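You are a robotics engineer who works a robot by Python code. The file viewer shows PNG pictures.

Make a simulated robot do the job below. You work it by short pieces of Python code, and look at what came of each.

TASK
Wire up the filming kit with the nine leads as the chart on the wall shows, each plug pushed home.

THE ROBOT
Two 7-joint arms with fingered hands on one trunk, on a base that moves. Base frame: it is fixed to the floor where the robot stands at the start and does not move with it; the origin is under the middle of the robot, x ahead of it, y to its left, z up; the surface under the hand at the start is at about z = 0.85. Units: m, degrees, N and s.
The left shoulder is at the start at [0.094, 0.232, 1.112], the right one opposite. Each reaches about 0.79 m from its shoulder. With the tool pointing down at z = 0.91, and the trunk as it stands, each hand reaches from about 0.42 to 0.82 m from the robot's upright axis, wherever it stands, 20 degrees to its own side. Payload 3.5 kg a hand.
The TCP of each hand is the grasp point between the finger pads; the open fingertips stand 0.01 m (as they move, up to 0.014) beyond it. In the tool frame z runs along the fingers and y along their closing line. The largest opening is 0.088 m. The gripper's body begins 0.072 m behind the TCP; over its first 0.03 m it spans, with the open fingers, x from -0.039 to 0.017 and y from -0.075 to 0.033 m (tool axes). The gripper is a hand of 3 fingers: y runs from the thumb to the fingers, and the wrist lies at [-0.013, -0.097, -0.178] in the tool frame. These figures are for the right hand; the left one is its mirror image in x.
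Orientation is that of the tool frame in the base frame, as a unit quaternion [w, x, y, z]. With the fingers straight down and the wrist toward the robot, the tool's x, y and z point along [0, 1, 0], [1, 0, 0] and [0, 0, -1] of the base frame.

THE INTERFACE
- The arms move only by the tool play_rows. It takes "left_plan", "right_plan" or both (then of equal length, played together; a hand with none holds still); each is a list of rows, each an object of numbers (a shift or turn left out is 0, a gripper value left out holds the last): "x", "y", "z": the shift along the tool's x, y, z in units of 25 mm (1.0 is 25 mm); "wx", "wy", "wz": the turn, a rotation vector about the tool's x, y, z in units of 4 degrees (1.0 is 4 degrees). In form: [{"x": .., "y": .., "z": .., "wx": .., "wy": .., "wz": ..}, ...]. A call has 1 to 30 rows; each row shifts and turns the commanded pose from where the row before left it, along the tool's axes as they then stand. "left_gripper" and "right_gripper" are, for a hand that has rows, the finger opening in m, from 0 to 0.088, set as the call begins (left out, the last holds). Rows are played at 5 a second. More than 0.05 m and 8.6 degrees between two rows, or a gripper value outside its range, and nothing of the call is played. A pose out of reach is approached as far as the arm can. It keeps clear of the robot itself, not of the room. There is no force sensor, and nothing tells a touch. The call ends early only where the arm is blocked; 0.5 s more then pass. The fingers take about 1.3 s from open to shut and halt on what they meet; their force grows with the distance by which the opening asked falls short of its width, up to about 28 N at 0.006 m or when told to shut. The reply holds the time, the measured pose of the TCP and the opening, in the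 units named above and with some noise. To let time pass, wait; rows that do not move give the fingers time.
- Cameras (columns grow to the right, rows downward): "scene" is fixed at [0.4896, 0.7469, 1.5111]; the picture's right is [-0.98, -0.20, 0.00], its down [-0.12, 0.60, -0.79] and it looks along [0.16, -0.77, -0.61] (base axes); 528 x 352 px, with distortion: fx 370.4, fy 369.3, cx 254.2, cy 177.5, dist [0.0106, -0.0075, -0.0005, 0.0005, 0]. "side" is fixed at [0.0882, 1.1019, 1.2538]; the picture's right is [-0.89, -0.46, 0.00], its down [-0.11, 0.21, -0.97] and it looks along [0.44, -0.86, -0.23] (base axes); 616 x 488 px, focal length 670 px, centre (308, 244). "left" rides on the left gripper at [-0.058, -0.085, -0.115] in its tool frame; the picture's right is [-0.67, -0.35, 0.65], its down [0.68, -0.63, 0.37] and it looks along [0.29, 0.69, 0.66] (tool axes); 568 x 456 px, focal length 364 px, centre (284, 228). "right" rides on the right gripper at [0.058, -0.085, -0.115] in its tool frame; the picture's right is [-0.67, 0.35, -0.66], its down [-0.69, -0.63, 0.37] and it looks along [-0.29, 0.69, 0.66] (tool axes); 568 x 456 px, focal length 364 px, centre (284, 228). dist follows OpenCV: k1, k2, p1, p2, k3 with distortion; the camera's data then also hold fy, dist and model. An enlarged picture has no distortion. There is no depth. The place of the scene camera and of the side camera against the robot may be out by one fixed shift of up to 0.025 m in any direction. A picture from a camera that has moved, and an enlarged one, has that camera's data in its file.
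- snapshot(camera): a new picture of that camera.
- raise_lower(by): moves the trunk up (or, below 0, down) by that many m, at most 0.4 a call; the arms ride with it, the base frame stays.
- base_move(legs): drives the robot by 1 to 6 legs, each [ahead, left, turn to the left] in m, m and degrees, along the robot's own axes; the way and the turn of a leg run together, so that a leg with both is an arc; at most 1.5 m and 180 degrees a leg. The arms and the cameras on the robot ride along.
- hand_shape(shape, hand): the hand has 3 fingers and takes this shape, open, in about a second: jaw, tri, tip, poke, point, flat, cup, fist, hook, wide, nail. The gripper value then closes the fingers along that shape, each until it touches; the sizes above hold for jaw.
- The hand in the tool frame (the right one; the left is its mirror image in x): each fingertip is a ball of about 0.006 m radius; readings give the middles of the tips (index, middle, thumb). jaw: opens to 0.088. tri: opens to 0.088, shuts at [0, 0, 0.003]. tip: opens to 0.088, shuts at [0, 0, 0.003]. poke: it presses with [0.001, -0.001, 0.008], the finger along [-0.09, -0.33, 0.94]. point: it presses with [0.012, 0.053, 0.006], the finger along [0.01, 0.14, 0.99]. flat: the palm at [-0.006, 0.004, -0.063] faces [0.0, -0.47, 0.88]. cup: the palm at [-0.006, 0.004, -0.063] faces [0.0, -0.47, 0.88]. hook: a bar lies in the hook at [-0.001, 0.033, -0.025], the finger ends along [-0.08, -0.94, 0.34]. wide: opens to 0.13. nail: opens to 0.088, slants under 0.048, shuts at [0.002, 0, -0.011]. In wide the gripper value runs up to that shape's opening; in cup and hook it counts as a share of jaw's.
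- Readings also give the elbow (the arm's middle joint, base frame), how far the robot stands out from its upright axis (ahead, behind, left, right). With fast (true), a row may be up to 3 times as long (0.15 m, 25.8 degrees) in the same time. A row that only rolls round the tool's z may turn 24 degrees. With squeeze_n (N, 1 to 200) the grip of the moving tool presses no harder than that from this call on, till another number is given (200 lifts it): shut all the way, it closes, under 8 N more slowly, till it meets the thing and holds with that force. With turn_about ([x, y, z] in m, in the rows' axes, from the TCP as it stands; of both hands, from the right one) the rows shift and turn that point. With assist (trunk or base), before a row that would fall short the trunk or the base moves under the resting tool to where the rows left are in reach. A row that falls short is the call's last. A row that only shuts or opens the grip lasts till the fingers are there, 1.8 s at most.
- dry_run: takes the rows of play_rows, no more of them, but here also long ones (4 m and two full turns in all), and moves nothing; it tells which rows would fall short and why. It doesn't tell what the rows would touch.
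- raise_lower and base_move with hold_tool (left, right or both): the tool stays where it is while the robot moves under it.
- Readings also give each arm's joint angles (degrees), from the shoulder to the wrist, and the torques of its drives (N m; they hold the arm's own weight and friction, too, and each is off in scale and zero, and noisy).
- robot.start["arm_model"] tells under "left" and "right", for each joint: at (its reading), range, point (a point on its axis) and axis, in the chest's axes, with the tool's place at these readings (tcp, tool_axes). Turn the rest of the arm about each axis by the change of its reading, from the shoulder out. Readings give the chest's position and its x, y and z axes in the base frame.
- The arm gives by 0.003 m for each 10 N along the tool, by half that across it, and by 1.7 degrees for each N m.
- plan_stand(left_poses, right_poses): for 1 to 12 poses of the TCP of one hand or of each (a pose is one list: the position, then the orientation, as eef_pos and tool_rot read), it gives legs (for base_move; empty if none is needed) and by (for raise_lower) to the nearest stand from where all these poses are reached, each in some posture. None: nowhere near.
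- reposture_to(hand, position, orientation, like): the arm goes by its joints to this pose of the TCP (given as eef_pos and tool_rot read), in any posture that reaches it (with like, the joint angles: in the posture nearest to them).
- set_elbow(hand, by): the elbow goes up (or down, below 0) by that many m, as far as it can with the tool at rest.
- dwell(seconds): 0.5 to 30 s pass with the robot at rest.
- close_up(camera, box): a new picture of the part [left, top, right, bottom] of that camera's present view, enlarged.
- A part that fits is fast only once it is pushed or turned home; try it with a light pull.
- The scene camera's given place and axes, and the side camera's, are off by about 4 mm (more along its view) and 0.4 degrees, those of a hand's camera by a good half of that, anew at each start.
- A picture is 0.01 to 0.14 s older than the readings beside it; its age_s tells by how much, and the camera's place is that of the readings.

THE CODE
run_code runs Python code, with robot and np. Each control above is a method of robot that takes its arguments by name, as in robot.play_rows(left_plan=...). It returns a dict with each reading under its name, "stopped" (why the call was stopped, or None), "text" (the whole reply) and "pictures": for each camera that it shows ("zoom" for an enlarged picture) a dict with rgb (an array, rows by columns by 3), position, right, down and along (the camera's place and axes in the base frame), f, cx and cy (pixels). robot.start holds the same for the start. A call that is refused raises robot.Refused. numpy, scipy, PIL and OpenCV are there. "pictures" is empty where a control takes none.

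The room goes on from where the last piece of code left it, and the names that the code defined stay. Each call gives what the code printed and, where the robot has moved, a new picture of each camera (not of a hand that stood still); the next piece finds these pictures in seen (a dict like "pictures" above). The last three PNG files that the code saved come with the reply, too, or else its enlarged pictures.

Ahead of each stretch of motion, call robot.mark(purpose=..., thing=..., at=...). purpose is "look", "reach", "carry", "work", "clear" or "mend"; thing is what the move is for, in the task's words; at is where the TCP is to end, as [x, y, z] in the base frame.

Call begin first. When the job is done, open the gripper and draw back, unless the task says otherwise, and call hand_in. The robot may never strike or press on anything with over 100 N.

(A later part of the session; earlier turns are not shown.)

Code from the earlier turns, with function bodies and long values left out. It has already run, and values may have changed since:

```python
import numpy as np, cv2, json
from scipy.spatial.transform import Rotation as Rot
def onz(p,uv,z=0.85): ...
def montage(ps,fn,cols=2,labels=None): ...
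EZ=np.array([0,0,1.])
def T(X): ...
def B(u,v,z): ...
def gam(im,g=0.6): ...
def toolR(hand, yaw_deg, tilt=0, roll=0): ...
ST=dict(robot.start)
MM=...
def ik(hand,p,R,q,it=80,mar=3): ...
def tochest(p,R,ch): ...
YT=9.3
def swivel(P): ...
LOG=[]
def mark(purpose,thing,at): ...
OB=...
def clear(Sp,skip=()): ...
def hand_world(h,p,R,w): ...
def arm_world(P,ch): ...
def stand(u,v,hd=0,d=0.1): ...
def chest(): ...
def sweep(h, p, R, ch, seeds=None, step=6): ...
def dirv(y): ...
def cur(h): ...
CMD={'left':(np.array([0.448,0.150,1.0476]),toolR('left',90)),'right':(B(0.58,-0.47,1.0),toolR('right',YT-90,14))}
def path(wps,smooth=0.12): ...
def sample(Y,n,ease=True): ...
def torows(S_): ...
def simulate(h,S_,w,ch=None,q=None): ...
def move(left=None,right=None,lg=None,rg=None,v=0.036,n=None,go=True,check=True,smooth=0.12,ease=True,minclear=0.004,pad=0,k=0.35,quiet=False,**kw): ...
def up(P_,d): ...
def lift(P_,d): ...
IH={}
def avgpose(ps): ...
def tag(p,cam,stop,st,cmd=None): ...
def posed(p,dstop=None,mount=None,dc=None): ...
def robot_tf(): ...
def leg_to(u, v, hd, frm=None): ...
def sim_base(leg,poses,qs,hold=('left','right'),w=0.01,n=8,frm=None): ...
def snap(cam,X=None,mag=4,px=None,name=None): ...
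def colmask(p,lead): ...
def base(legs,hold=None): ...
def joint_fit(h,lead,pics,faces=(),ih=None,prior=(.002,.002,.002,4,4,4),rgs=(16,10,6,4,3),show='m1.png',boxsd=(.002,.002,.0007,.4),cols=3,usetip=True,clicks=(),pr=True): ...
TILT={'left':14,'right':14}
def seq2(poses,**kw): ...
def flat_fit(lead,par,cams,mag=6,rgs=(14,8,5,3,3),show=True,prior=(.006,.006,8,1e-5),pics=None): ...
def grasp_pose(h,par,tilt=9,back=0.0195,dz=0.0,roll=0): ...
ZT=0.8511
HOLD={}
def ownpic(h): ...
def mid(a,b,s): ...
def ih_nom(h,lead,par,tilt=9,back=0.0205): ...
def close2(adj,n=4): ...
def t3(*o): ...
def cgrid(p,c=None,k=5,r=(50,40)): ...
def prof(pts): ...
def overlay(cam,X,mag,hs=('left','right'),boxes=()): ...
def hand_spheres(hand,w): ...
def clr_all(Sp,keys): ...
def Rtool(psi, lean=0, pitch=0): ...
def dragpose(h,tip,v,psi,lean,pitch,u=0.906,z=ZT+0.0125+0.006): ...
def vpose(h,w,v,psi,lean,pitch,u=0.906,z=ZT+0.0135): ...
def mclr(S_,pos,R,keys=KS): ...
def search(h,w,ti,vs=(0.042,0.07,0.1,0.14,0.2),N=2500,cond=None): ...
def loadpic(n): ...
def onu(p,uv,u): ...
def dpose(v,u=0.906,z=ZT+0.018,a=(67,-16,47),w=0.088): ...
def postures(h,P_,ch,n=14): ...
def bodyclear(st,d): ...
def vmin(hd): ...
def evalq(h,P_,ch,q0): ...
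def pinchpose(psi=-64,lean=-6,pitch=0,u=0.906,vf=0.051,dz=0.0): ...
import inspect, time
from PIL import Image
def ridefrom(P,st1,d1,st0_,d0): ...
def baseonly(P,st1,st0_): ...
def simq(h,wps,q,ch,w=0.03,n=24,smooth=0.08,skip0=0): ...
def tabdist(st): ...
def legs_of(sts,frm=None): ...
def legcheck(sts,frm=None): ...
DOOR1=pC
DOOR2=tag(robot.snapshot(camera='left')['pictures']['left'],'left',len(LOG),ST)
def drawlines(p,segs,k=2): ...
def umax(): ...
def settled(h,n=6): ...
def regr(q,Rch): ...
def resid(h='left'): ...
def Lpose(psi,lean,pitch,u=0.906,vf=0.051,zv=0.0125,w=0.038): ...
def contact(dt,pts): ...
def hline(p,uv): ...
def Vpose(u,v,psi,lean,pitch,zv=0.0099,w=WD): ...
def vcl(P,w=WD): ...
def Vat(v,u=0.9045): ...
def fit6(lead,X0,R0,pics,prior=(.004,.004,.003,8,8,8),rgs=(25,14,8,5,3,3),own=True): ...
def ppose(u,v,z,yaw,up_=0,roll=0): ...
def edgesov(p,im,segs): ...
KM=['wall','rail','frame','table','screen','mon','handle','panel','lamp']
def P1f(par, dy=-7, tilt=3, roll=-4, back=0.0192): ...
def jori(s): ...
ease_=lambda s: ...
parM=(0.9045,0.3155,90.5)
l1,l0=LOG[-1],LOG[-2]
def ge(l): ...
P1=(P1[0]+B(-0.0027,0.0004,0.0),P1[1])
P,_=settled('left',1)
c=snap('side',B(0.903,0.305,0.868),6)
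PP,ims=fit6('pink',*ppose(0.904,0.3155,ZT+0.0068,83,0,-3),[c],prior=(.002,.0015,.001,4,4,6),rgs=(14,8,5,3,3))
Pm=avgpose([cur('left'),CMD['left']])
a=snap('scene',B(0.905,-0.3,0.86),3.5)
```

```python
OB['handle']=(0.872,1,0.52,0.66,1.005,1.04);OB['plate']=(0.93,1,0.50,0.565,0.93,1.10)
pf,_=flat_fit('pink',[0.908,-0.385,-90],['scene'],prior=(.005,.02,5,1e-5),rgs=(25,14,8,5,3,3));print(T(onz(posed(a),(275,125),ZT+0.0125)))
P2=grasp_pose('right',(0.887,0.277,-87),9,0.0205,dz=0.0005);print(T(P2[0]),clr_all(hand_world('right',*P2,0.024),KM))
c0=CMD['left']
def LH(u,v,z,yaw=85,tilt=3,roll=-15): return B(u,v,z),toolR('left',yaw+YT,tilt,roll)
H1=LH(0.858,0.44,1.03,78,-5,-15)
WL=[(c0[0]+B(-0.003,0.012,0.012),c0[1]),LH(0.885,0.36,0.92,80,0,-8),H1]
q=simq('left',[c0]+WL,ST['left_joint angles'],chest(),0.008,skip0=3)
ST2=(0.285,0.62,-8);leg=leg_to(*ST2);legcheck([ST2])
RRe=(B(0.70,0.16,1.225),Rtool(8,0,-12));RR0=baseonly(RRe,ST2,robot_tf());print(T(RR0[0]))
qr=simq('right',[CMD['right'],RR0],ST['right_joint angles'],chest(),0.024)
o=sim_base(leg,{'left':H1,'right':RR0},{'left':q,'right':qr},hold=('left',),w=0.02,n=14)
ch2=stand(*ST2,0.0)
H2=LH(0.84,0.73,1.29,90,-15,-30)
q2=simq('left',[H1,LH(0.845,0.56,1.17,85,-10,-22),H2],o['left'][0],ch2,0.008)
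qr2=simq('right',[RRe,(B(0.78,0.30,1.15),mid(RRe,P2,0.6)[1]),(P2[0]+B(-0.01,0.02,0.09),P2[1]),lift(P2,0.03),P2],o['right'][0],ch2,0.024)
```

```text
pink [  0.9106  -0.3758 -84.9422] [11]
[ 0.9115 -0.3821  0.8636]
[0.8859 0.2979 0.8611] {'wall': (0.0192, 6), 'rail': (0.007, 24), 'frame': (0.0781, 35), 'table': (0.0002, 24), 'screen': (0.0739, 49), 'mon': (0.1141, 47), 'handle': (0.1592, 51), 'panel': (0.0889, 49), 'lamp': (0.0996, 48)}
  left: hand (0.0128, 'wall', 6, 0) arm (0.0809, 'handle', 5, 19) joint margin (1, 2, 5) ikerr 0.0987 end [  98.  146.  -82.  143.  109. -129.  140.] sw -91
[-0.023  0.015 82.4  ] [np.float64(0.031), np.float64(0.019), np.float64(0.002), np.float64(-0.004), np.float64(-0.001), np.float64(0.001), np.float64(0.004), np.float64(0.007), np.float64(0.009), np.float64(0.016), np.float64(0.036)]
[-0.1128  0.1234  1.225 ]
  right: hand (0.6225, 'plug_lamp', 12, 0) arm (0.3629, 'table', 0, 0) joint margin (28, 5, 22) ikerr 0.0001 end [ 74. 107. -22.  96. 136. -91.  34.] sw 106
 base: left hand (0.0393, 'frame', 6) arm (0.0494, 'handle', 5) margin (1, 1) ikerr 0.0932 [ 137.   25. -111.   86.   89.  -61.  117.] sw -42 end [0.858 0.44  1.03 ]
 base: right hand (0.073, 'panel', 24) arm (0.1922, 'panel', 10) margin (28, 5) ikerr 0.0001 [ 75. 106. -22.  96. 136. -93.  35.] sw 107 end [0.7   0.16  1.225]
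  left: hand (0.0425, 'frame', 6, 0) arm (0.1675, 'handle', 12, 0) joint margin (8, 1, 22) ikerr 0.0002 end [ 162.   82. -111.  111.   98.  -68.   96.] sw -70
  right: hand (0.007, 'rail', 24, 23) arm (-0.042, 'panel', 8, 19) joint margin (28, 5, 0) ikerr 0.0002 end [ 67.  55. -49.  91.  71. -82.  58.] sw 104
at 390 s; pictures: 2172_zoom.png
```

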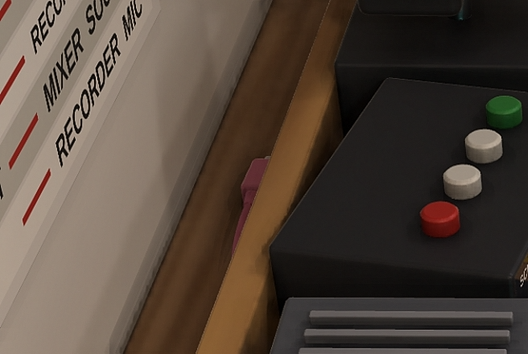

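```python
res=[]
H1=LH(0.885,0.35,0.905,75,3,-8)
for hd in(-45,-30,-15,0,15):
  for u in(0.25,0.32,0.39,0.46):
    for v in(0.63,0.70,0.78):
        st=(u,v,hd);ch=stand(*st,0.0)
        o=[(s,q,Pp) for s,q,Pp in sweep('right',*P2,ch,step=10) if 40<s<175]
        good=[(round(s),round(clear(arm_world(Pp,ch))[0],3)) for s,q,Pp in o if np.minimum(q-MM['right']['lo'],MM['right']['hi']-q).min()>10 and clear(arm_world(Pp,ch))[0]>0.025]
        if not good: continue
        e1=ik('left',*tochest(*H1,ch),[100,50,-100,50,90,-60,110],it=60)[1];q2_,e2,_=ik('left',*tochest(*H2,ch),[100,80,-60,90,98,-68,60],it=60)
        res.append((st,good[0],good[-1],'H1 err',round(e1,3),'H2',round(e2,3),q2_.round(0)))
for r_ in res: print(r_)
```

```text
((0.39, 0.7, -45), (148, 0.029), (172, 0.048), 'H1 err', np.float64(0.0), 'H2', np.float64(0.0), array([  69.,  122.,   18.,  131.,  151., -143.,  142.]))
((0.39, 0.78, -45), (42, 0.034), (174, 0.059), 'H1 err', np.float64(0.0), 'H2', np.float64(0.003), array([ 163.,   93.,  -83.,  133.,  156., -161.,  169.]))
((0.46, 0.78, -45), (131, 0.028), (166, 0.055), 'H1 err', np.float64(0.0), 'H2', np.float64(0.034), array([ 167.,   91.,  -78.,  136.,  161., -156.,  169.]))
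((0.32, 0.7, -30), (155, 0.032), (167, 0.041), 'H1 err', np.float64(0.0), 'H2', np.float64(0.0), array([ 129.,   96.,  -58.,  125.,  118., -124.,  125.]))
((0.32, 0.78, -30), (42, 0.03), (169, 0.053), 'H1 err', np.float64(0.015), 'H2', np.float64(0.0), array([ 135.,   81.,  -67.,  120.,  115., -128.,  135.]))
((0.39, 0.78, -30), (136, 0.03), (171, 0.054), 'H1 err', np.float64(0.0), 'H2', np.float64(0.0), array([ 147.,   78.,  -72.,  126.,  131., -138.,  152.]))
((0.46, 0.78, -30), (173, 0.046), (173, 0.046), 'H1 err', np.float64(0.0), 'H2', np.float64(0.0), array([ 162.,   73.,  -78.,  129.,  147., -142.,  166.]))
((0.25, 0.7, -15), (149, 0.027), (172, 0.044), 'H1 err', np.float64(0.043), 'H2', np.float64(0.0), array([ 124.,   74.,  -63.,  105.,   95., -100.,  106.]))
((0.25, 0.78, -15), (42, 0.031), (164, 0.049), 'H1 err', np.float64(0.107), 'H2', np.float64(0.0), array([ 127.,   60.,  -66.,   98.,   92., -103.,  113.]))
((0.32, 0.78, -15), (139, 0.033), (175, 0.061), 'H1 err', np.float64(0.073), 'H2', np.float64(0.0), array([ 134.,   62.,  -68.,  109.,  103., -113.,  126.]))
((0.39, 0.78, -15), (174, 0.046), (174, 0.046), 'H1 err', np.float64(0.04), 'H2', np.float64(0.0), array([ 143.,   63.,  -69.,  117.,  115., -121.,  140.]))
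((0.46, 0.78, -15), (168, 0.03), (168, 0.03), 'H1 err', np.float64(0.035), 'H2', np.float64(0.0), array([ 153.,   61.,  -71.,  122.,  128., -127.,  152.]))
((0.25, 0.78, 0), (129, 0.027), (165, 0.057), 'H1 err', np.float64(0.231), 'H2', np.float64(0.0), array([130.,  40., -66.,  82.,  86., -91., 103.]))
((0.32, 0.78, 0), (169, 0.043), (169, 0.043), 'H1 err', np.float64(0.121), 'H2', np.float64(0.0), array([ 134.,   45.,  -66.,   96.,   94., -100.,  117.]))
((0.39, 0.78, 0), (174, 0.052), (174, 0.052), 'H1 err', np.float64(0.117), 'H2', np.float64(0.0), array([ 140.,   47.,  -66.,  106.,  104., -108.,  129.]))
((0.25, 0.78, 15), (125, 0.028), (164, 0.053), 'H1 err', np.float64(0.217), 'H2', np.float64(0.0), array([134.,  19., -63.,  62.,  84., -78.,  90.]))
at 390 s; pictures: none, as the robot has not moved
```

```python
c0=CMD['left'];ch=chest()
def trace(h,wps,q,ch,w=0.008,n=24,smooth=0.1,every=2):
    S_=sample(path(wps,smooth)[0],n);q=np.array(q,float)
    for i,P in enumerate(S_):
        q,e,P7=ik(h,*tochest(*P,ch),q,mar=1)
        if i%every==0 or i==n: print(i,T(P[0]).round(3),q.round(0),round(e,3),clear(hand_world(h,*P,w),('table',))[:2],clear(arm_world(P7,ch))[:2],'elbow',T(ch[1]@P7[3]+ch[0]).round(2),round(swivel(P7)))
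    return q
for yaws in((70,55,55),(75,70,70)):
    HI=LH(0.892,0.27,1.58,yaws[2],0,-70)
    WL=[(c0[0]+B(-0.004,0.006,0.03),c0[1]),LH(0.896,0.29,0.99,yaws[0],0,-12),LH(0.895,0.22,1.18,yaws[1],0,-30),HI]
    q=trace('left',[c0]+WL,ST['left_joint angles'],ch);print()
```

```text
0 [0.902 0.297 0.862] [ 13. 131. -51. 121.  72. -56. 143.] 0.0 (0.0018, 'rail') (0.1007, 'frame') elbow [0.77 0.48 1.27] -29
2 [0.898 0.302 0.892] [ 14. 137. -52. 124.  75. -52. 140.] 0.0 (0.0123, 'rail') (0.1046, 'panel') elbow [0.75 0.49 1.29] -26
4 [0.897 0.294 0.957] [ 28. 146. -60. 128.  72. -50. 132.] 0.0 (0.0168, 'wall') (0.106, 'panel') elbow [0.72 0.53 1.32] -30
6 [0.896 0.278 1.022] [ 61. 146. -70. 129.  78. -66. 116.] 0.0 (0.0207, 'wall') (0.1148, 'panel') elbow [0.74 0.61 1.28] -54
8 [0.895 0.255 1.086] [ 70. 146. -65. 127.  81. -71. 107.] 0.0 (0.0245, 'wall') (0.1235, 'panel') elbow [0.75 0.62 1.26] -63
10 [0.895 0.231 1.15 ] [ 72. 145. -58. 122.  84. -72.  99.] 0.0 (0.0285, 'wall') (0.1339, 'frame') elbow [0.75 0.62 1.26] -69
12 [0.895 0.224 1.215] [ 73. 144. -50. 118.  85. -73.  92.] 0.0 (0.0321, 'wall') (0.1385, 'frame') elbow [0.75 0.62 1.26] -74
14 [0.894 0.233 1.283] [ 74. 145. -43. 113.  86. -76.  88.] 0.0 (0.0346, 'wall') (0.1436, 'wall') elbow [0.74 0.62 1.27] -79
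16 [0.894 0.241 1.35 ] [ 73. 144. -35. 107.  86. -78.  83.] 0.0 (0.0371, 'wall') (0.1435, 'wall') elbow [0.74 0.62 1.27] -85
18 [0.893 0.25  1.417] [ 69. 141. -25.  99.  84. -78.  77.] 0.0 (0.0382, 'wall') (0.1418, 'wall') elbow [0.75 0.61 1.27] -92
20 [0.893 0.258 1.485] [ 62. 139. -12.  88.  81. -76.  70.] 0.0 (0.0394, 'wall') (0.144, 'wall') elbow [0.74 0.59 1.29] -98
22 [0.892 0.266 1.55 ] [ 51. 141.  -0.  76.  79. -70.  62.] 0.0 (0.0406, 'wall') (0.1562, 'frame') elbow [0.73 0.57 1.31] -99
24 [0.892 0.27  1.58 ] [ 45. 143.   4.  69.  79. -65.  58.] 0.0 (0.0412, 'wall') (0.1566, 'frame') elbow [0.72 0.56 1.32] -98

0 [0.902 0.297 0.862] [ 13. 131. -51. 121.  72. -56. 143.] 0.0 (0.0018, 'rail') (0.1007, 'frame') elbow [0.77 0.48 1.27] -29
2 [0.898 0.302 0.892] [ 14. 137. -52. 124.  75. -53. 140.] 0.0 (0.0122, 'rail') (0.1043, 'panel') elbow [0.75 0.49 1.29] -26
4 [0.897 0.294 0.957] [ 25. 146. -57. 128.  75. -52. 135.] 0.0 (0.0171, 'wall') (0.0995, 'panel') elbow [0.72 0.52 1.32] -29
6 [0.896 0.278 1.022] [ 49. 146. -61. 129.  82. -69. 125.] 0.0 (0.0212, 'wall') (0.0991, 'panel') elbow [0.73 0.58 1.3 ] -47
8 [0.895 0.255 1.086] [ 53. 146. -53. 125.  87. -77. 121.] 0.0 (0.0252, 'wall') (0.1016, 'panel') elbow [0.73 0.59 1.3 ] -52
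10 [0.895 0.231 1.15 ] [ 52. 145. -44. 120.  90. -82. 117.] 0.0 (0.0295, 'wall') (0.1178, 'panel') elbow [0.73 0.58 1.3 ] -55
12 [0.895 0.224 1.215] [ 51. 146. -36. 115.  91. -86. 112.] 0.0 (0.0328, 'wall') (0.1482, 'panel') elbow [0.72 0.58 1.31] -58
14 [0.894 0.233 1.283] [ 55. 146. -31. 111.  91. -91. 107.] 0.0 (0.0355, 'wall') (0.1634, 'wall') elbow [0.72 0.59 1.3 ] -64
16 [0.894 0.241 1.35 ] [ 54. 146. -24. 105.  89. -92. 101.] 0.0 (0.0381, 'wall') (0.1664, 'wall') elbow [0.72 0.59 1.31] -68
18 [0.893 0.25  1.417] [ 51. 146. -16.  97.  85. -91.  94.] 0.0 (0.0393, 'wall') (0.1707, 'wall') elbow [0.72 0.59 1.31] -72
20 [0.893 0.258 1.485] [ 46. 146.  -8.  87.  80. -87.  86.] 0.0 (0.0405, 'wall') (0.1781, 'wall') elbow [0.71 0.57 1.32] -75
22 [0.892 0.266 1.55 ] [ 38. 146.   2.  74.  75. -81.  76.] 0.0 (0.0419, 'wall') (0.1816, 'frame') elbow [0.7  0.56 1.33] -78
24 [0.892 0.27  1.58 ] [ 34. 146.   8.  68.  72. -77.  71.] 0.0 (0.0425, 'wall') (0.1821, 'frame') elbow [0.7  0.54 1.34] -81
at 390 s; pictures: none, as the robot has not moved
```

```python
def LHv(u,v,z,az,el,spin=0):
    # hand axis at azimuth az, elevation el; plug horizontal, to the hand's left
    return B(u,v,z),toolR('left',az+90+YT,0,-(el+53))@Rot.from_rotvec(np.radians(spin)*np.array([0,0.602,0.799])).as_matrix()
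WL=[(c0[0]+B(-0.004,0.006,0.03),c0[1]),(B(0.896,0.27,0.975),toolR('left',68+YT,0,-10)),LHv(0.897,0.14,1.13,-42,-25),LHv(0.895,0.15,1.36,-48,0),LHv(0.89,0.30,1.55,-40,12)]
q=trace('left',[c0]+WL,ST['left_joint angles'],ch,n=28);print()
W2=[LHv(0.86,0.39,1.57,-35,15),LHv(0.70,0.38,1.585,-60,22),LHv(0.54,0.32,1.585,-90,22),LHv(0.46,0.18,1.585,-100,18)]
q2=trace('left',[WL[-1]]+W2,q,ch,n=16)
```

```text
0 [0.902 0.297 0.862] [ 13. 131. -51. 121.  72. -56. 143.] 0.0 (0.0018, 'rail') (0.1007, 'frame') elbow [0.77 0.48 1.27] -29
2 [0.898 0.301 0.889] [ 14. 137. -52. 123.  75. -53. 140.] 0.0 (0.0108, 'rail') (0.1047, 'panel') elbow [0.75 0.49 1.29] -27
4 [0.897 0.282 0.945] [ 20. 145. -54. 126.  72. -45. 133.] 0.0 (0.0159, 'wall') (0.1008, 'panel') elbow [0.72 0.51 1.32] -26
6 [0.896 0.251 0.997] [ 33. 146. -56. 125.  73. -48. 121.] 0.0 (0.0189, 'wall') (0.0982, 'panel') elbow [0.72 0.54 1.32] -36
8 [0.896 0.212 1.045] [ 36. 146. -51. 121.  75. -49. 114.] 0.0 (0.0217, 'wall') (0.0946, 'panel') elbow [0.72 0.55 1.32] -40
10 [0.897 0.172 1.092] [ 36. 144. -45. 115.  75. -48. 107.] 0.0 (0.0247, 'wall') (0.1012, 'panel') elbow [0.73 0.54 1.31] -43
12 [0.897 0.141 1.143] [ 36. 143. -39. 110.  75. -46. 100.] 0.0 (0.028, 'wall') (0.118, 'panel') elbow [0.73 0.54 1.31] -47
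14 [0.896 0.143 1.205] [ 41. 146. -39. 108.  75. -45.  96.] 0.0 (0.0312, 'wall') (0.1379, 'wall') elbow [0.72 0.56 1.32] -50
16 [0.896 0.146 1.267] [ 47. 146. -37. 105.  75. -46.  90.] 0.0 (0.0334, 'wall') (0.1393, 'frame') elbow [0.72 0.57 1.31] -57
18 [0.895 0.149 1.329] [ 49. 146. -33. 100.  75. -44.  85.] 0.0 (0.0356, 'wall') (0.1377, 'frame') elbow [0.72 0.58 1.31] -62
20 [0.894 0.169 1.384] [ 53. 146. -30.  96.  78. -46.  78.] 0.0 (0.0369, 'wall') (0.1363, 'frame') elbow [0.72 0.59 1.31] -69
22 [0.893 0.207 1.433] [ 59. 146. -26.  93.  83. -53.  70.] 0.0 (0.0384, 'wall') (0.1358, 'frame') elbow [0.72 0.6  1.3 ] -80
24 [0.892 0.246 1.481] [ 61. 146. -21.  87.  87. -58.  63.] 0.0 (0.04, 'wall') (0.1408, 'frame') elbow [0.72 0.61 1.3 ] -90
26 [0.891 0.283 1.528] [ 60. 146. -13.  80.  90. -62.  56.] 0.0 (0.0416, 'wall') (0.1467, 'frame') elbow [0.72 0.61 1.3 ] -100
28 [0.89 0.3  1.55] [ 59. 146.  -9.  76.  91. -64.  53.] 0.0 (0.0423, 'wall') (0.1493, 'frame') elbow [0.72 0.61 1.3 ] -105

0 [0.89 0.3  1.55] [ 59. 146.  -9.  76.  91. -64.  53.] 0.0 (0.0423, 'wall') (0.1493, 'frame') elbow [0.72 0.61 1.3 ] -105
2 [0.878 0.337 1.558] [ 64. 146.  -7.  79.  90. -71.  53.] 0.0 (0.0548, 'wall') (0.1643, 'frame') elbow [0.72 0.62 1.29] -117
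4 [0.834 0.388 1.572] [ 71. 146.   0.  83.  93. -82.  54.] 0.0 (0.0843, 'frame') (0.1645, 'wall') elbow [0.72 0.63 1.28] -143
6 [0.747 0.383 1.581] [ 72. 146.   8.  89. 101. -82.  57.] 0.0 (0.1707, 'frame') (0.1665, 'wall') elbow [0.72 0.64 1.28] -163
8 [0.664 0.367 1.585] [ 68. 146.  16.  92. 108. -77.  61.] 0.0 (0.256, 'frame') (0.1717, 'wall') elbow [0.72 0.64 1.29] -179
10 [0.584 0.337 1.585] [ 61. 146.  23.  93. 112. -68.  64.] 0.0 (0.3189, 'frame') (0.1789, 'wall') elbow [0.71 0.62 1.3 ] 179
12 [0.521 0.287 1.585] [ 49. 146.  32.  92. 110. -57.  66.] 0.0 (0.3458, 'frame') (0.1901, 'wall') elbow [0.7  0.59 1.33] -93
14 [0.479 0.214 1.585] [ 27. 146.  48.  85. 102. -52.  68.] 0.0 (0.3694, 'frame') (0.1948, 'frame') elbow [0.68 0.53 1.35] -59
16 [0.46  0.18  1.585] [ 12. 146.  63.  81.  97. -54.  67.] 0.0 (0.3816, 'frame') (0.1958, 'frame') elbow [0.68 0.49 1.35] -63
at 390 s; pictures: none, as the robot has not moved
```

```python
H1=(B(0.891,0.322,0.884),toolR('left',76+YT,2,-6))
q=simq('left',[c0,(c0[0]+B(-0.003,0.008,0.008),c0[1]),H1],ST['left_joint angles'],ch,0.008,n=6)
S2=(0.17,0.625,-60);legcheck([S2]);leg=leg_to(*S2)
o=sim_base(leg,{'left':H1,'right':CMD['right']},{'left':q,'right':ST['right_joint angles']},hold=('left',),w=0.02,n=10)
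ch2=stand(*S2,0.0)
WL=[(B(0.889,0.325,0.97),toolR('left',70+YT,0,-14)),LHv(0.89,0.32,1.2,-25,-22),LHv(0.889,0.34,1.42,-27,3),LHv(0.88,0.38,1.555,-28,15),LHv(0.78,0.43,1.585,-38,20),LHv(0.65,0.44,1.60,-50,24)]
q2=trace('left',[H1]+WL,o['left'][0],ch2,n=28)
def catchpose(X,head,back=0.0205,tilt=9):
    # plug hanging nose down with its body front at X; tool z toward heading
    z=dirv(YT+head);R=np.c_[EZ,np.cross(z,EZ),z];Rp=toolR('right',0,0,0).T@toolR('right',0,tilt,0);R2=R@Rp
    return X+back*EZ-0.0038*R2[:,2],R2
for hd in(20,45,70):
    Cp=catchpose(B(0.60,0.38,0.97),hd);simq('right',[o['right'][1],up(Cp,0.08),Cp],o['right'][0],ch2,0.03)
```

```text
left: hand (0.0018, 'rail', 32, 0) arm (0.1007, 'frame', 5, 0) joint margin (8, 2, 6) ikerr 0.0001 end [ 17. 139. -60. 130.  58. -49. 149.] sw -23
[-0.059 -0.108 30.4  ] [np.float64(0.031), np.float64(0.04), np.float64(0.045), np.float64(0.048), np.float64(0.051), np.float64(0.054), np.float64(0.056), np.float64(0.058), np.float64(0.06), np.float64(0.062), np.float64(0.064)]
 base: left hand (0.0176, 'wall', 6) arm (0.0442, 'handle', 5) margin (8, 2) ikerr 0.0001 [  54.   65.  -30.   83.   63. -100.   97.] sw -109 end [0.891 0.322 0.884]
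 base: right hand (0.4576, 'panel', 18) arm (0.3484, 'table', 0) margin (36, 4) ikerr 0.0000 [ 66.  93. -26. 108. 110. -62.  31.] sw 99 end [ 0.1914 -0.0045  1.1294]
0 [0.891 0.322 0.884] [  54.   65.  -30.   83.   63. -100.   97.] 0.0 (0.021, 'wall') (0.0872, 'handle') elbow [0.71 0.63 1.02] -109
2 [0.89  0.323 0.917] [  54.   68.  -28.   87.   64. -100.   96.] 0.0 (0.0233, 'wall') (0.0873, 'handle') elbow [0.72 0.64 1.03] -108
4 [0.889 0.325 0.987] [  55.   73.  -25.   93.   66. -100.   93.] 0.0 (0.0277, 'wall') (0.0897, 'handle') elbow [0.72 0.66 1.05] -108
6 [0.889 0.323 1.059] [  61.   75.  -23.   95.   67. -103.   91.] 0.0 (0.0307, 'wall') (0.0918, 'handle') elbow [0.72 0.66 1.08] -110
8 [0.89  0.322 1.131] [  68.   76.  -22.   93.   68. -106.   87.] 0.0 (0.0337, 'wall') (0.0992, 'handle') elbow [0.72 0.65 1.1 ] -114
10 [0.89  0.321 1.203] [  77.   76.  -21.   90.   66. -106.   81.] 0.0 (0.0366, 'wall') (0.1116, 'handle') elbow [0.72 0.63 1.13] -119
12 [0.89  0.327 1.275] [  84.   76.  -21.   88.   61. -104.   75.] 0.0 (0.0393, 'wall') (0.1263, 'handle') elbow [0.72 0.62 1.15] -123
14 [0.889 0.333 1.346] [ 92.  75. -22.  84.  55. -99.  67.] 0.0 (0.042, 'wall') (0.1453, 'handle') elbow [0.71 0.61 1.17] -127
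16 [0.889 0.34  1.418] [101.  73. -24.  77.  48. -91.  59.] 0.0 (0.0433, 'wall') (0.1702, 'handle') elbow [0.7 0.6 1.2] -132
18 [0.885 0.36  1.487] [111.  72. -25.  70.  44. -84.  50.] 0.0 (0.0482, 'wall') (0.1815, 'frame') elbow [0.69 0.59 1.23] -139
20 [0.876 0.381 1.553] [122.  69. -27.  61.  41. -77.  41.] 0.0 (0.0449, 'frame') (0.189, 'frame') elbow [0.67 0.59 1.26] -146
22 [0.817 0.412 1.574] [121.  73. -22.  73.  50. -86.  43.] 0.0 (0.1005, 'frame') (0.2117, 'wall') elbow [0.68 0.61 1.26] -151
24 [0.751 0.432 1.588] [123.  73. -19.  82.  58. -94.  47.] 0.0 (0.1664, 'frame') (0.2137, 'wall') elbow [0.67 0.61 1.27] -157
26 [0.682 0.438 1.596] [ 127.   71.  -17.   89.   65. -103.   54.] 0.0 (0.2352, 'frame') (0.2221, 'wall') elbow [0.66 0.61 1.28] -160
28 [0.65 0.44 1.6 ] [ 129.   70.  -17.   91.   67. -106.   57.] 0.0 (0.2673, 'frame') (0.2281, 'wall') elbow [0.66 0.6  1.29] -160
  right: hand (0.094, 'lamp', 6, 23) arm (0.0475, 'table', 7, 24) joint margin (7, 4, 12) ikerr 0.0001 end [ 60.   2. -59. 107.   5. -73. 159.] sw 137
  right: hand (0.0772, 'lamp', 6, 21) arm (0.0518, 'table', 8, 24) joint margin (22, 4, 10) ikerr 0.0001 end [ 58.   6. -48. 101.  37. -43. 112.] sw 141
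  right: hand (0.0448, 'panel', 18, 20) arm (0.0766, 'table', 7, 24) joint margin (34, 2, 24) ikerr 0.0001 end [ 71.  11. -51.  82. 109. -36.  49.] sw 127
at 390 s; pictures: none, as the robot has not moved
```

```python
mark('carry','pink lead',H1[0])
r=move(left=[(c0[0]+B(-0.003,0.009,0.007),c0[1]),H1],n=5,minclear=0.0,smooth=0.03)
print(ST['left_fingertips'])
X=CMD['left'][0];G=joint_fit('left','pink',[ownpic('left'),snap('side',X,6)],prior=(.002,.002,.002,4,4,5),show=None)
montage([cv2.resize(G['ims'][0],None,fx=1.5,fy=1.5),cv2.resize(G['ims'][1][120:370,170:450],None,fx=2.7,fy=2.7)],'a1.png',2)
```

```text
left: hand (0.0018, 'rail', 32, 0) arm (0.1007, 'frame', 5, 0) joint margin (8, 2, 5) ikerr 0.0002 end [ 16. 139. -60. 130.  58. -49. 149.] sw -23
5 rows; ['every row is in reach']
left at [0.8922 0.3217 0.8838] err mm [ 1.2 -0.3 -0.2] deg 0.3 w 0.0054 q [18.5, 138.8, -62.1, 130.0, 56.9, -49.8, 149.7] elbow [0.743  0.5013 1.2978]
[[-0.0046, 0.0079, 0.0045], [0.0096, 0.0068, 0.0028], [-0.0003, -0.0125, 0.0025]]
left left:49pts med0.30; side:79pts med0.42
  in hand: front mm [17.9  4.  -2.4] roll/pitch-down/yaw [-1.1 -1.6  4. ] maxprior 0.6 los -1.9 score 105
at 392 s; pictures: scene, left, side, a1.png
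```

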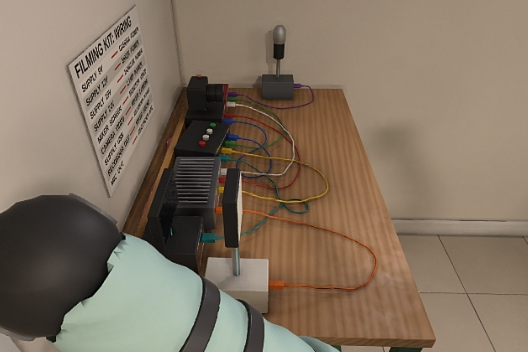

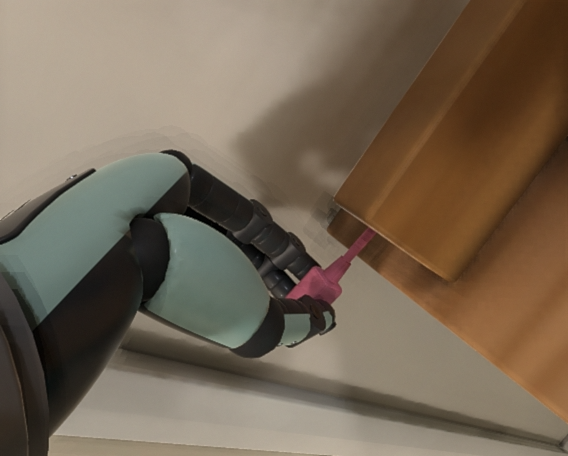

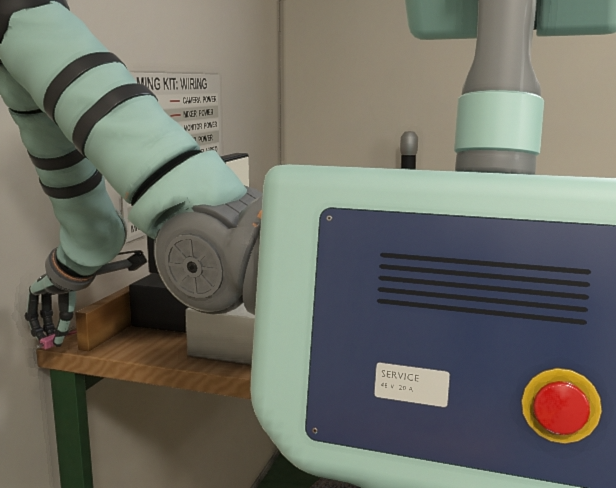

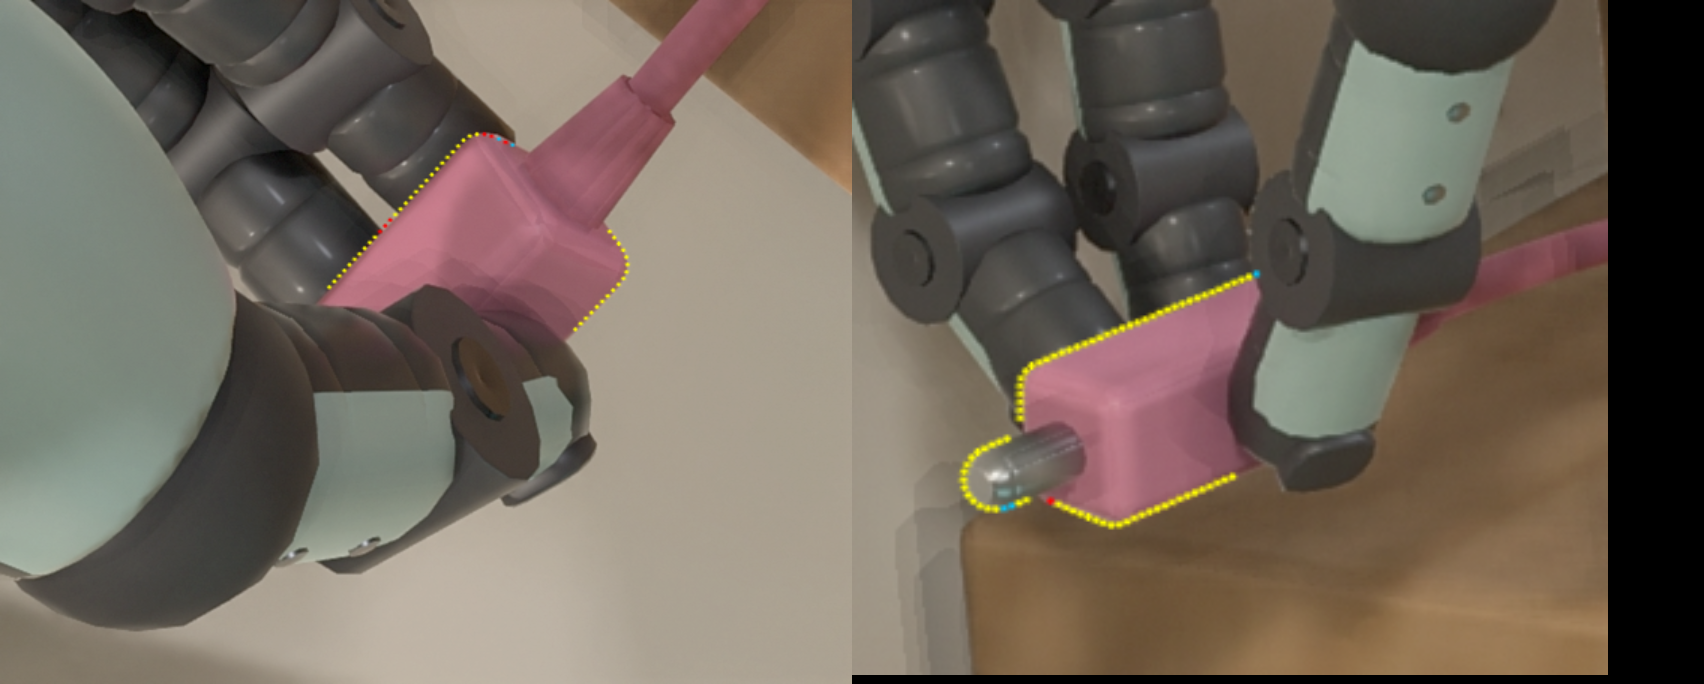

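```python
IH['left']=G['ih']
mark('carry','pink lead',H1[0])
r=base([leg_to(*S2)],hold='left')
print(ST['left_width'],ST['right_joint angles'],T(cur('right')[0]),ST['chest position'],stand(*robot_tf(),0)[0])
```

```text
stand [  0.1703   0.6208 -59.9   ] stands out [0.654, 0.263, 0.549, 0.585]
left drift mm [ 0.1 -2.9 -0.4] 0.34 [54.5, 67.5, -33.7, 84.1, 64.8, -97.4, 98.1] elbow [0.7134 0.6357 1.0285]
0.0073 [64.4, 94.9, -25.5, 109.7, 110.0, -60.2, 31.5] [ 0.1883 -0.0052  1.1292] [0.0885, 0.612, 1.0966] [0.0903 0.6127 1.0944]
at 397 s; pictures: scene, right, side
```

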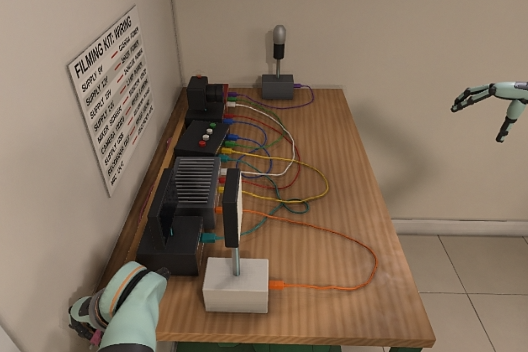

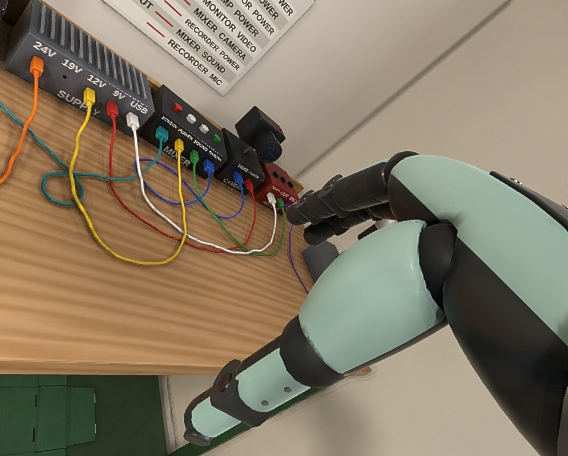

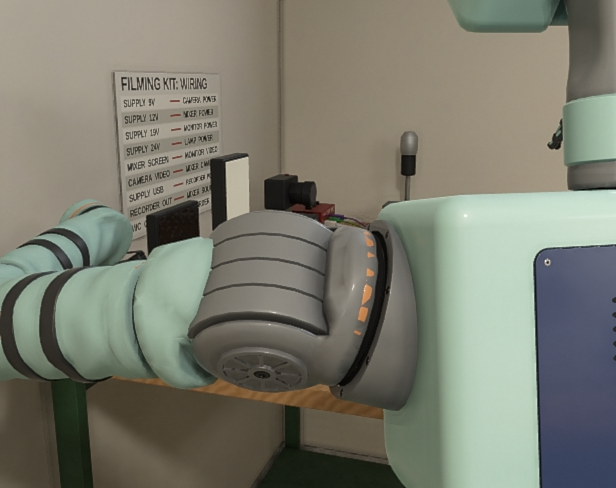

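```python
WL=[(B(0.892,0.325,0.96),toolR('left',77+YT,0,-14)),LHv(0.899,0.33,1.2,-12,-20),LHv(0.903,0.345,1.42,-12,5),LHv(0.903,0.365,1.565,-13,17)]
Cp=catchpose(B(0.61,0.36,0.97),50);RW=(Cp[0]-0.13*Cp[1][:,2]+0.01*EZ,Cp[1]);print(T(RW[0]))
mark('carry','pink lead',WL[-1][0])
r=move(left=WL,right=[(B(0.36,0.10,1.08),mid(CMD['right'],RW,0.55)[1]),RW],rg=0.036,n=28)
```

```text
[0.5251 0.2588 1.0214]
left: hand (0.0207, 'wall', 6, 0) arm (0.0867, 'handle', 9, 0) joint margin (40, 1, 28) ikerr 0.0001 end [130.  64. -45.  46.  24. -72.  51.] sw -131
right: hand (0.0897, 'panel', 14, 28) arm (0.1242, 'table', 10, 28) joint margin (34, 4, 19) ikerr 0.0002 end [ 65.  32. -46. 103.  76. -30.  88.] sw 121
28 rows; ['every row is in reach']
left at [0.9017 0.3665 1.5634] err mm [-1.3  1.5 -1.6] deg 0.37 w 0.0066 q [127.1, 64.4, -40.3, 50.0, 23.0, -73.8, 50.6] elbow [0.6476 0.5626 1.2913]
right at [0.5254 0.2596 1.0213] err mm [ 0.3  0.8 -0.1] deg 0.15 w 0.0359 q [63.9, 31.7, -45.9, 104.2, 74.7, -30.8, 88.5] elbow [0.0578 0.1653 0.9591]
at 403 s; pictures: scene, right, left, side
```

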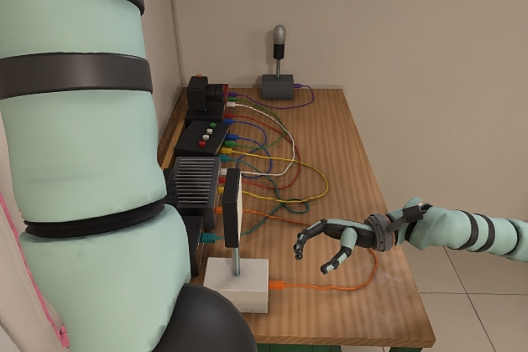

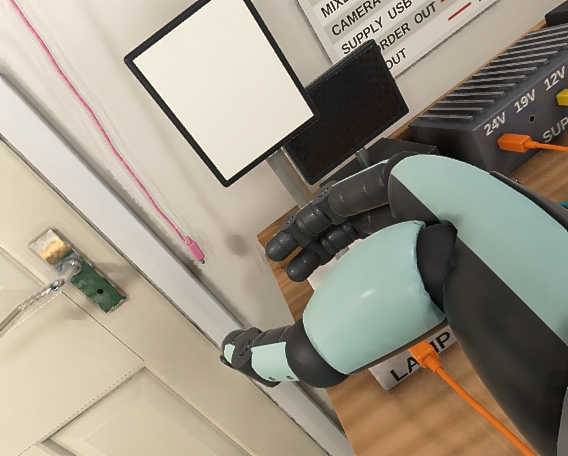

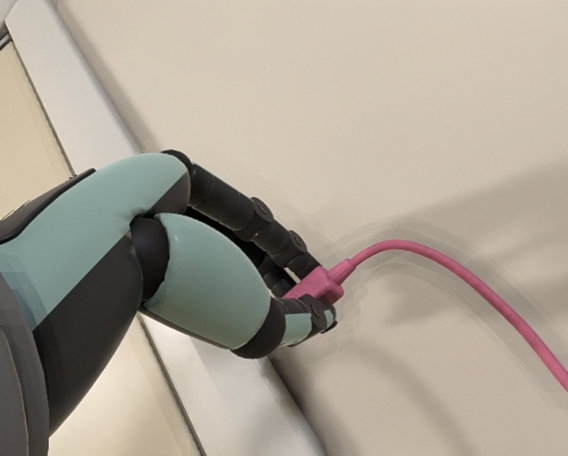

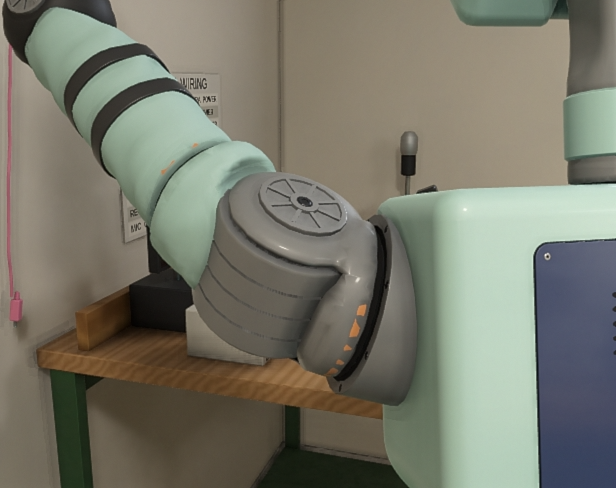

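```python
def pinkend(p):
    M=colmask(p,'pink')>0.5;M=cv2.morphologyEx(M.astype(np.uint8),cv2.MORPH_OPEN,np.ones((3,3)));D=cv2.distanceTransform(M,cv2.DIST_L2,3);D=cv2.GaussianBlur(D,(0,0),2)
    y,x=np.unravel_index(D.argmax(),D.shape);w_=np.where(D>0.7*D.max(),D,0);yy,xx=np.mgrid[:D.shape[0],:D.shape[1]];w_=w_*(np.hypot(xx-x,yy-y)<6*D.max()+6);return np.array([(w_*xx).sum(),(w_*yy).sum()])/w_.sum()
def full(cam): return tag(robot.snapshot(camera=cam)['pictures'][cam],cam,len(LOG),ST)
for i in range(4):
    ps=[full(c) for c in('right','side')];uv=[pinkend(p) for p in ps];print(np.round(uv,1).tolist(),t3(*[(posed(p),u) for p,u in zip(ps,uv)]));time.sleep(0.3)
print(T(CMD['left'][0]))
```

```text
[[219.0, 238.7], [38.0, 306.8]] (array([0.9033, 0.3314, 0.9316]), array([0.0004, 0.0004]))
[[252.5, 215.6], [72.7, 293.9]] (array([0.8908, 0.2706, 0.9333]), array([0.0005, 0.0005]))
[[235.4, 223.2], [46.6, 298.6]] (array([0.9145, 0.2994, 0.9323]), array([0.0007, 0.0007]))
[[214.6, 240.8], [27.1, 308.3]] (array([0.9142, 0.3404, 0.9304]), array([0.0012, 0.0012]))
[0.9025 0.3655 1.5644]
at 408 s; pictures: none, as the robot has not moved
```

```python
S=[]
t0=time.time()
for i in range(40):
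    p=full('side');S.append((time.time()-t0,)+tuple(pinkend(p)));time.sleep(0.12)
S=np.array(S);print(np.round(S[:,1],0));print(S[-1,0])
```

```text
[44. 59. 65. 60. 46. 32. 27. 35. 49. 60. 62. 57. 44. 32. 27. 30. 42. 54. 59. 54. 42. 31. 27. 33. 41. 52. 56. 52. 45. 33. 28. 28. 37. 44. 52. 53. 46.
 35. 28. 27.]
111.96603012084961
at 419 s; pictures: none, as the robot has not moved
```

```python
def sprof(t,T1,T2,t0=0):
    tt_=np.arange(0,8,0.005);v=np.convolve((tt_<T1)*1.,(tt_<T2)*1.)[:len(tt_)];c=np.cumsum(v);return np.interp(np.array(t)-t0,tt_,c/c[-1],left=0)
c0=CMD['left'];E=LHv(0.635,0.42,1.60,-35,21);ts=0.2*np.arange(1,19);su=sprof(ts,1.55,1.55,0.4);sv=sprof(ts,1.55,0.6);d=T(E[0]-c0[0])
Ps=[(c0[0]+B(d[0]*a,d[1]*b,d[2]*b),mid(c0,E,a)[1]) for a,b in zip(su,sv)];print(simulate('left',Ps,0.008)[0]);print(robot.dry_run(left_plan=torows([c0]+Ps))['text'].split('\n')[0])
qe=np.array(ST['left_joint angles'])
for P in Ps: qe,e,P7=ik('left',*tochest(*P,chest()),qe,mar=1)
Sp=np.r_[arm_world(P7,chest()),hand_world('left',*E,0.008)];print('to scene camera',(np.linalg.norm(Sp[:,:3]-[0.4896,0.7469,1.5111],axis=1)-Sp[:,3]).min())
mark('carry','pink lead',E[0])
r=seq2({'left':Ps})
print(ST['left_joint angles'])
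```

```text
left: hand (0.0271, 'frame', 0, 2) arm (0.186, 'frame', 12, 0) joint margin (38, 1, 15) ikerr 0.0002 end [ 132.   60.  -22.   91.   57. -123.   64.] sw -133
every row is in reach
to scene camera 0.09544544506467548
left reading minus command mm [-0.8  0.9 -0.2] deg 0.06 w 0.0059 force [ 5.6 -7.6  3.3]
[135.7, 62.2, -26.5, 89.6, 59.3, -122.2, 65.5]
at 426 s; pictures: scene, left, side
```

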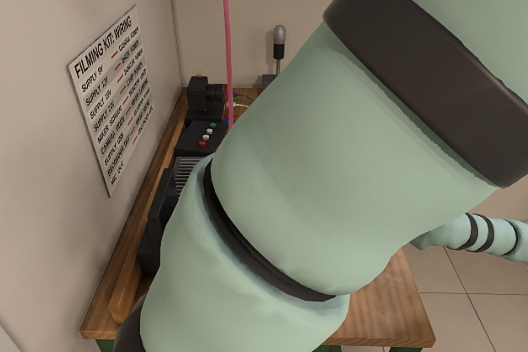

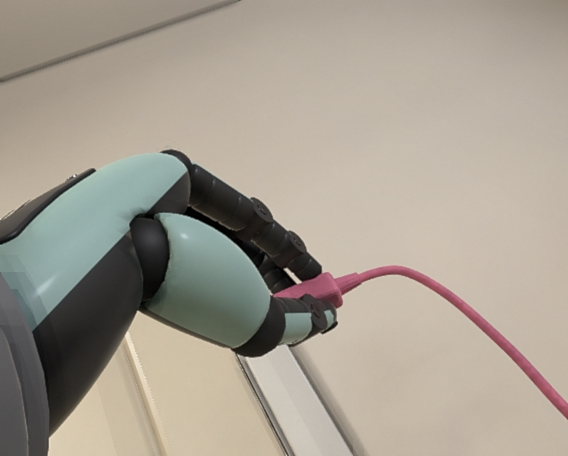

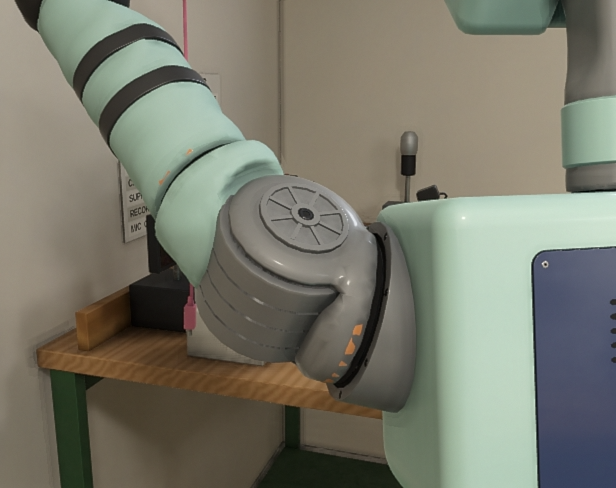

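```python
o1=ownpic('left');X0,R0=IH['left'];Fs=[]
for dp,dy in((0,0),(15,0),(-15,0),(0,15),(0,-15),(15,15),(15,-15),(-15,-15),(-15,15)):
    Rd=Rot.from_euler('yz',[dp,dy],degrees=True).as_matrix();c_=np.array([-0.018,0,0])
    Fs.append(joint_fit('left','pink',[o1],ih=(X0+R0@(c_-Rd@c_),R0@Rd),prior=(.002,.002,.002,6,8,8),show=None,pr=False))
for F in sorted(Fs,key=lambda f:-f['score'])[:4]: print(F['msg'])
F=max(Fs,key=lambda f:f['score']);print(ST['left_fingertips'])
pr_=full('right');montage([cv2.resize(F['ims'][0],None,fx=1.5,fy=1.5),cv2.resize(pr_['rgb'],None,fx=1.5,fy=1.5)],'a1.png',2)
```

```text
left left:40pts med0.49
  in hand: front mm [17.6 -2.6  3.2] roll/pitch-down/yaw [ -9.9 -25.4 -15.8] maxprior 0.0 los 0.7 score 29
left left:43pts med0.50
  in hand: front mm [18.2 -3.1  1.9] roll/pitch-down/yaw [  1.4 -24.7 -14.5] maxprior 0.0 los 0.7 score 18
left left:35pts med0.24
  in hand: front mm [17.6 -5.1  0.2] roll/pitch-down/yaw [-21.4  -6.7 -23.4] maxprior 0.0 los 0.4 score 15
left left:17pts med0.63
  in hand: front mm [16.8  7.  -5.8] roll/pitch-down/yaw [-3.1 17.8 13.6] maxprior 0.0 los -0.2 score 12
[[-0.0055, 0.007, 0.0039], [0.0082, 0.0082, 0.0036], [-0.0011, -0.0122, 0.0028]]
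at 433 s; pictures: a1.png
```

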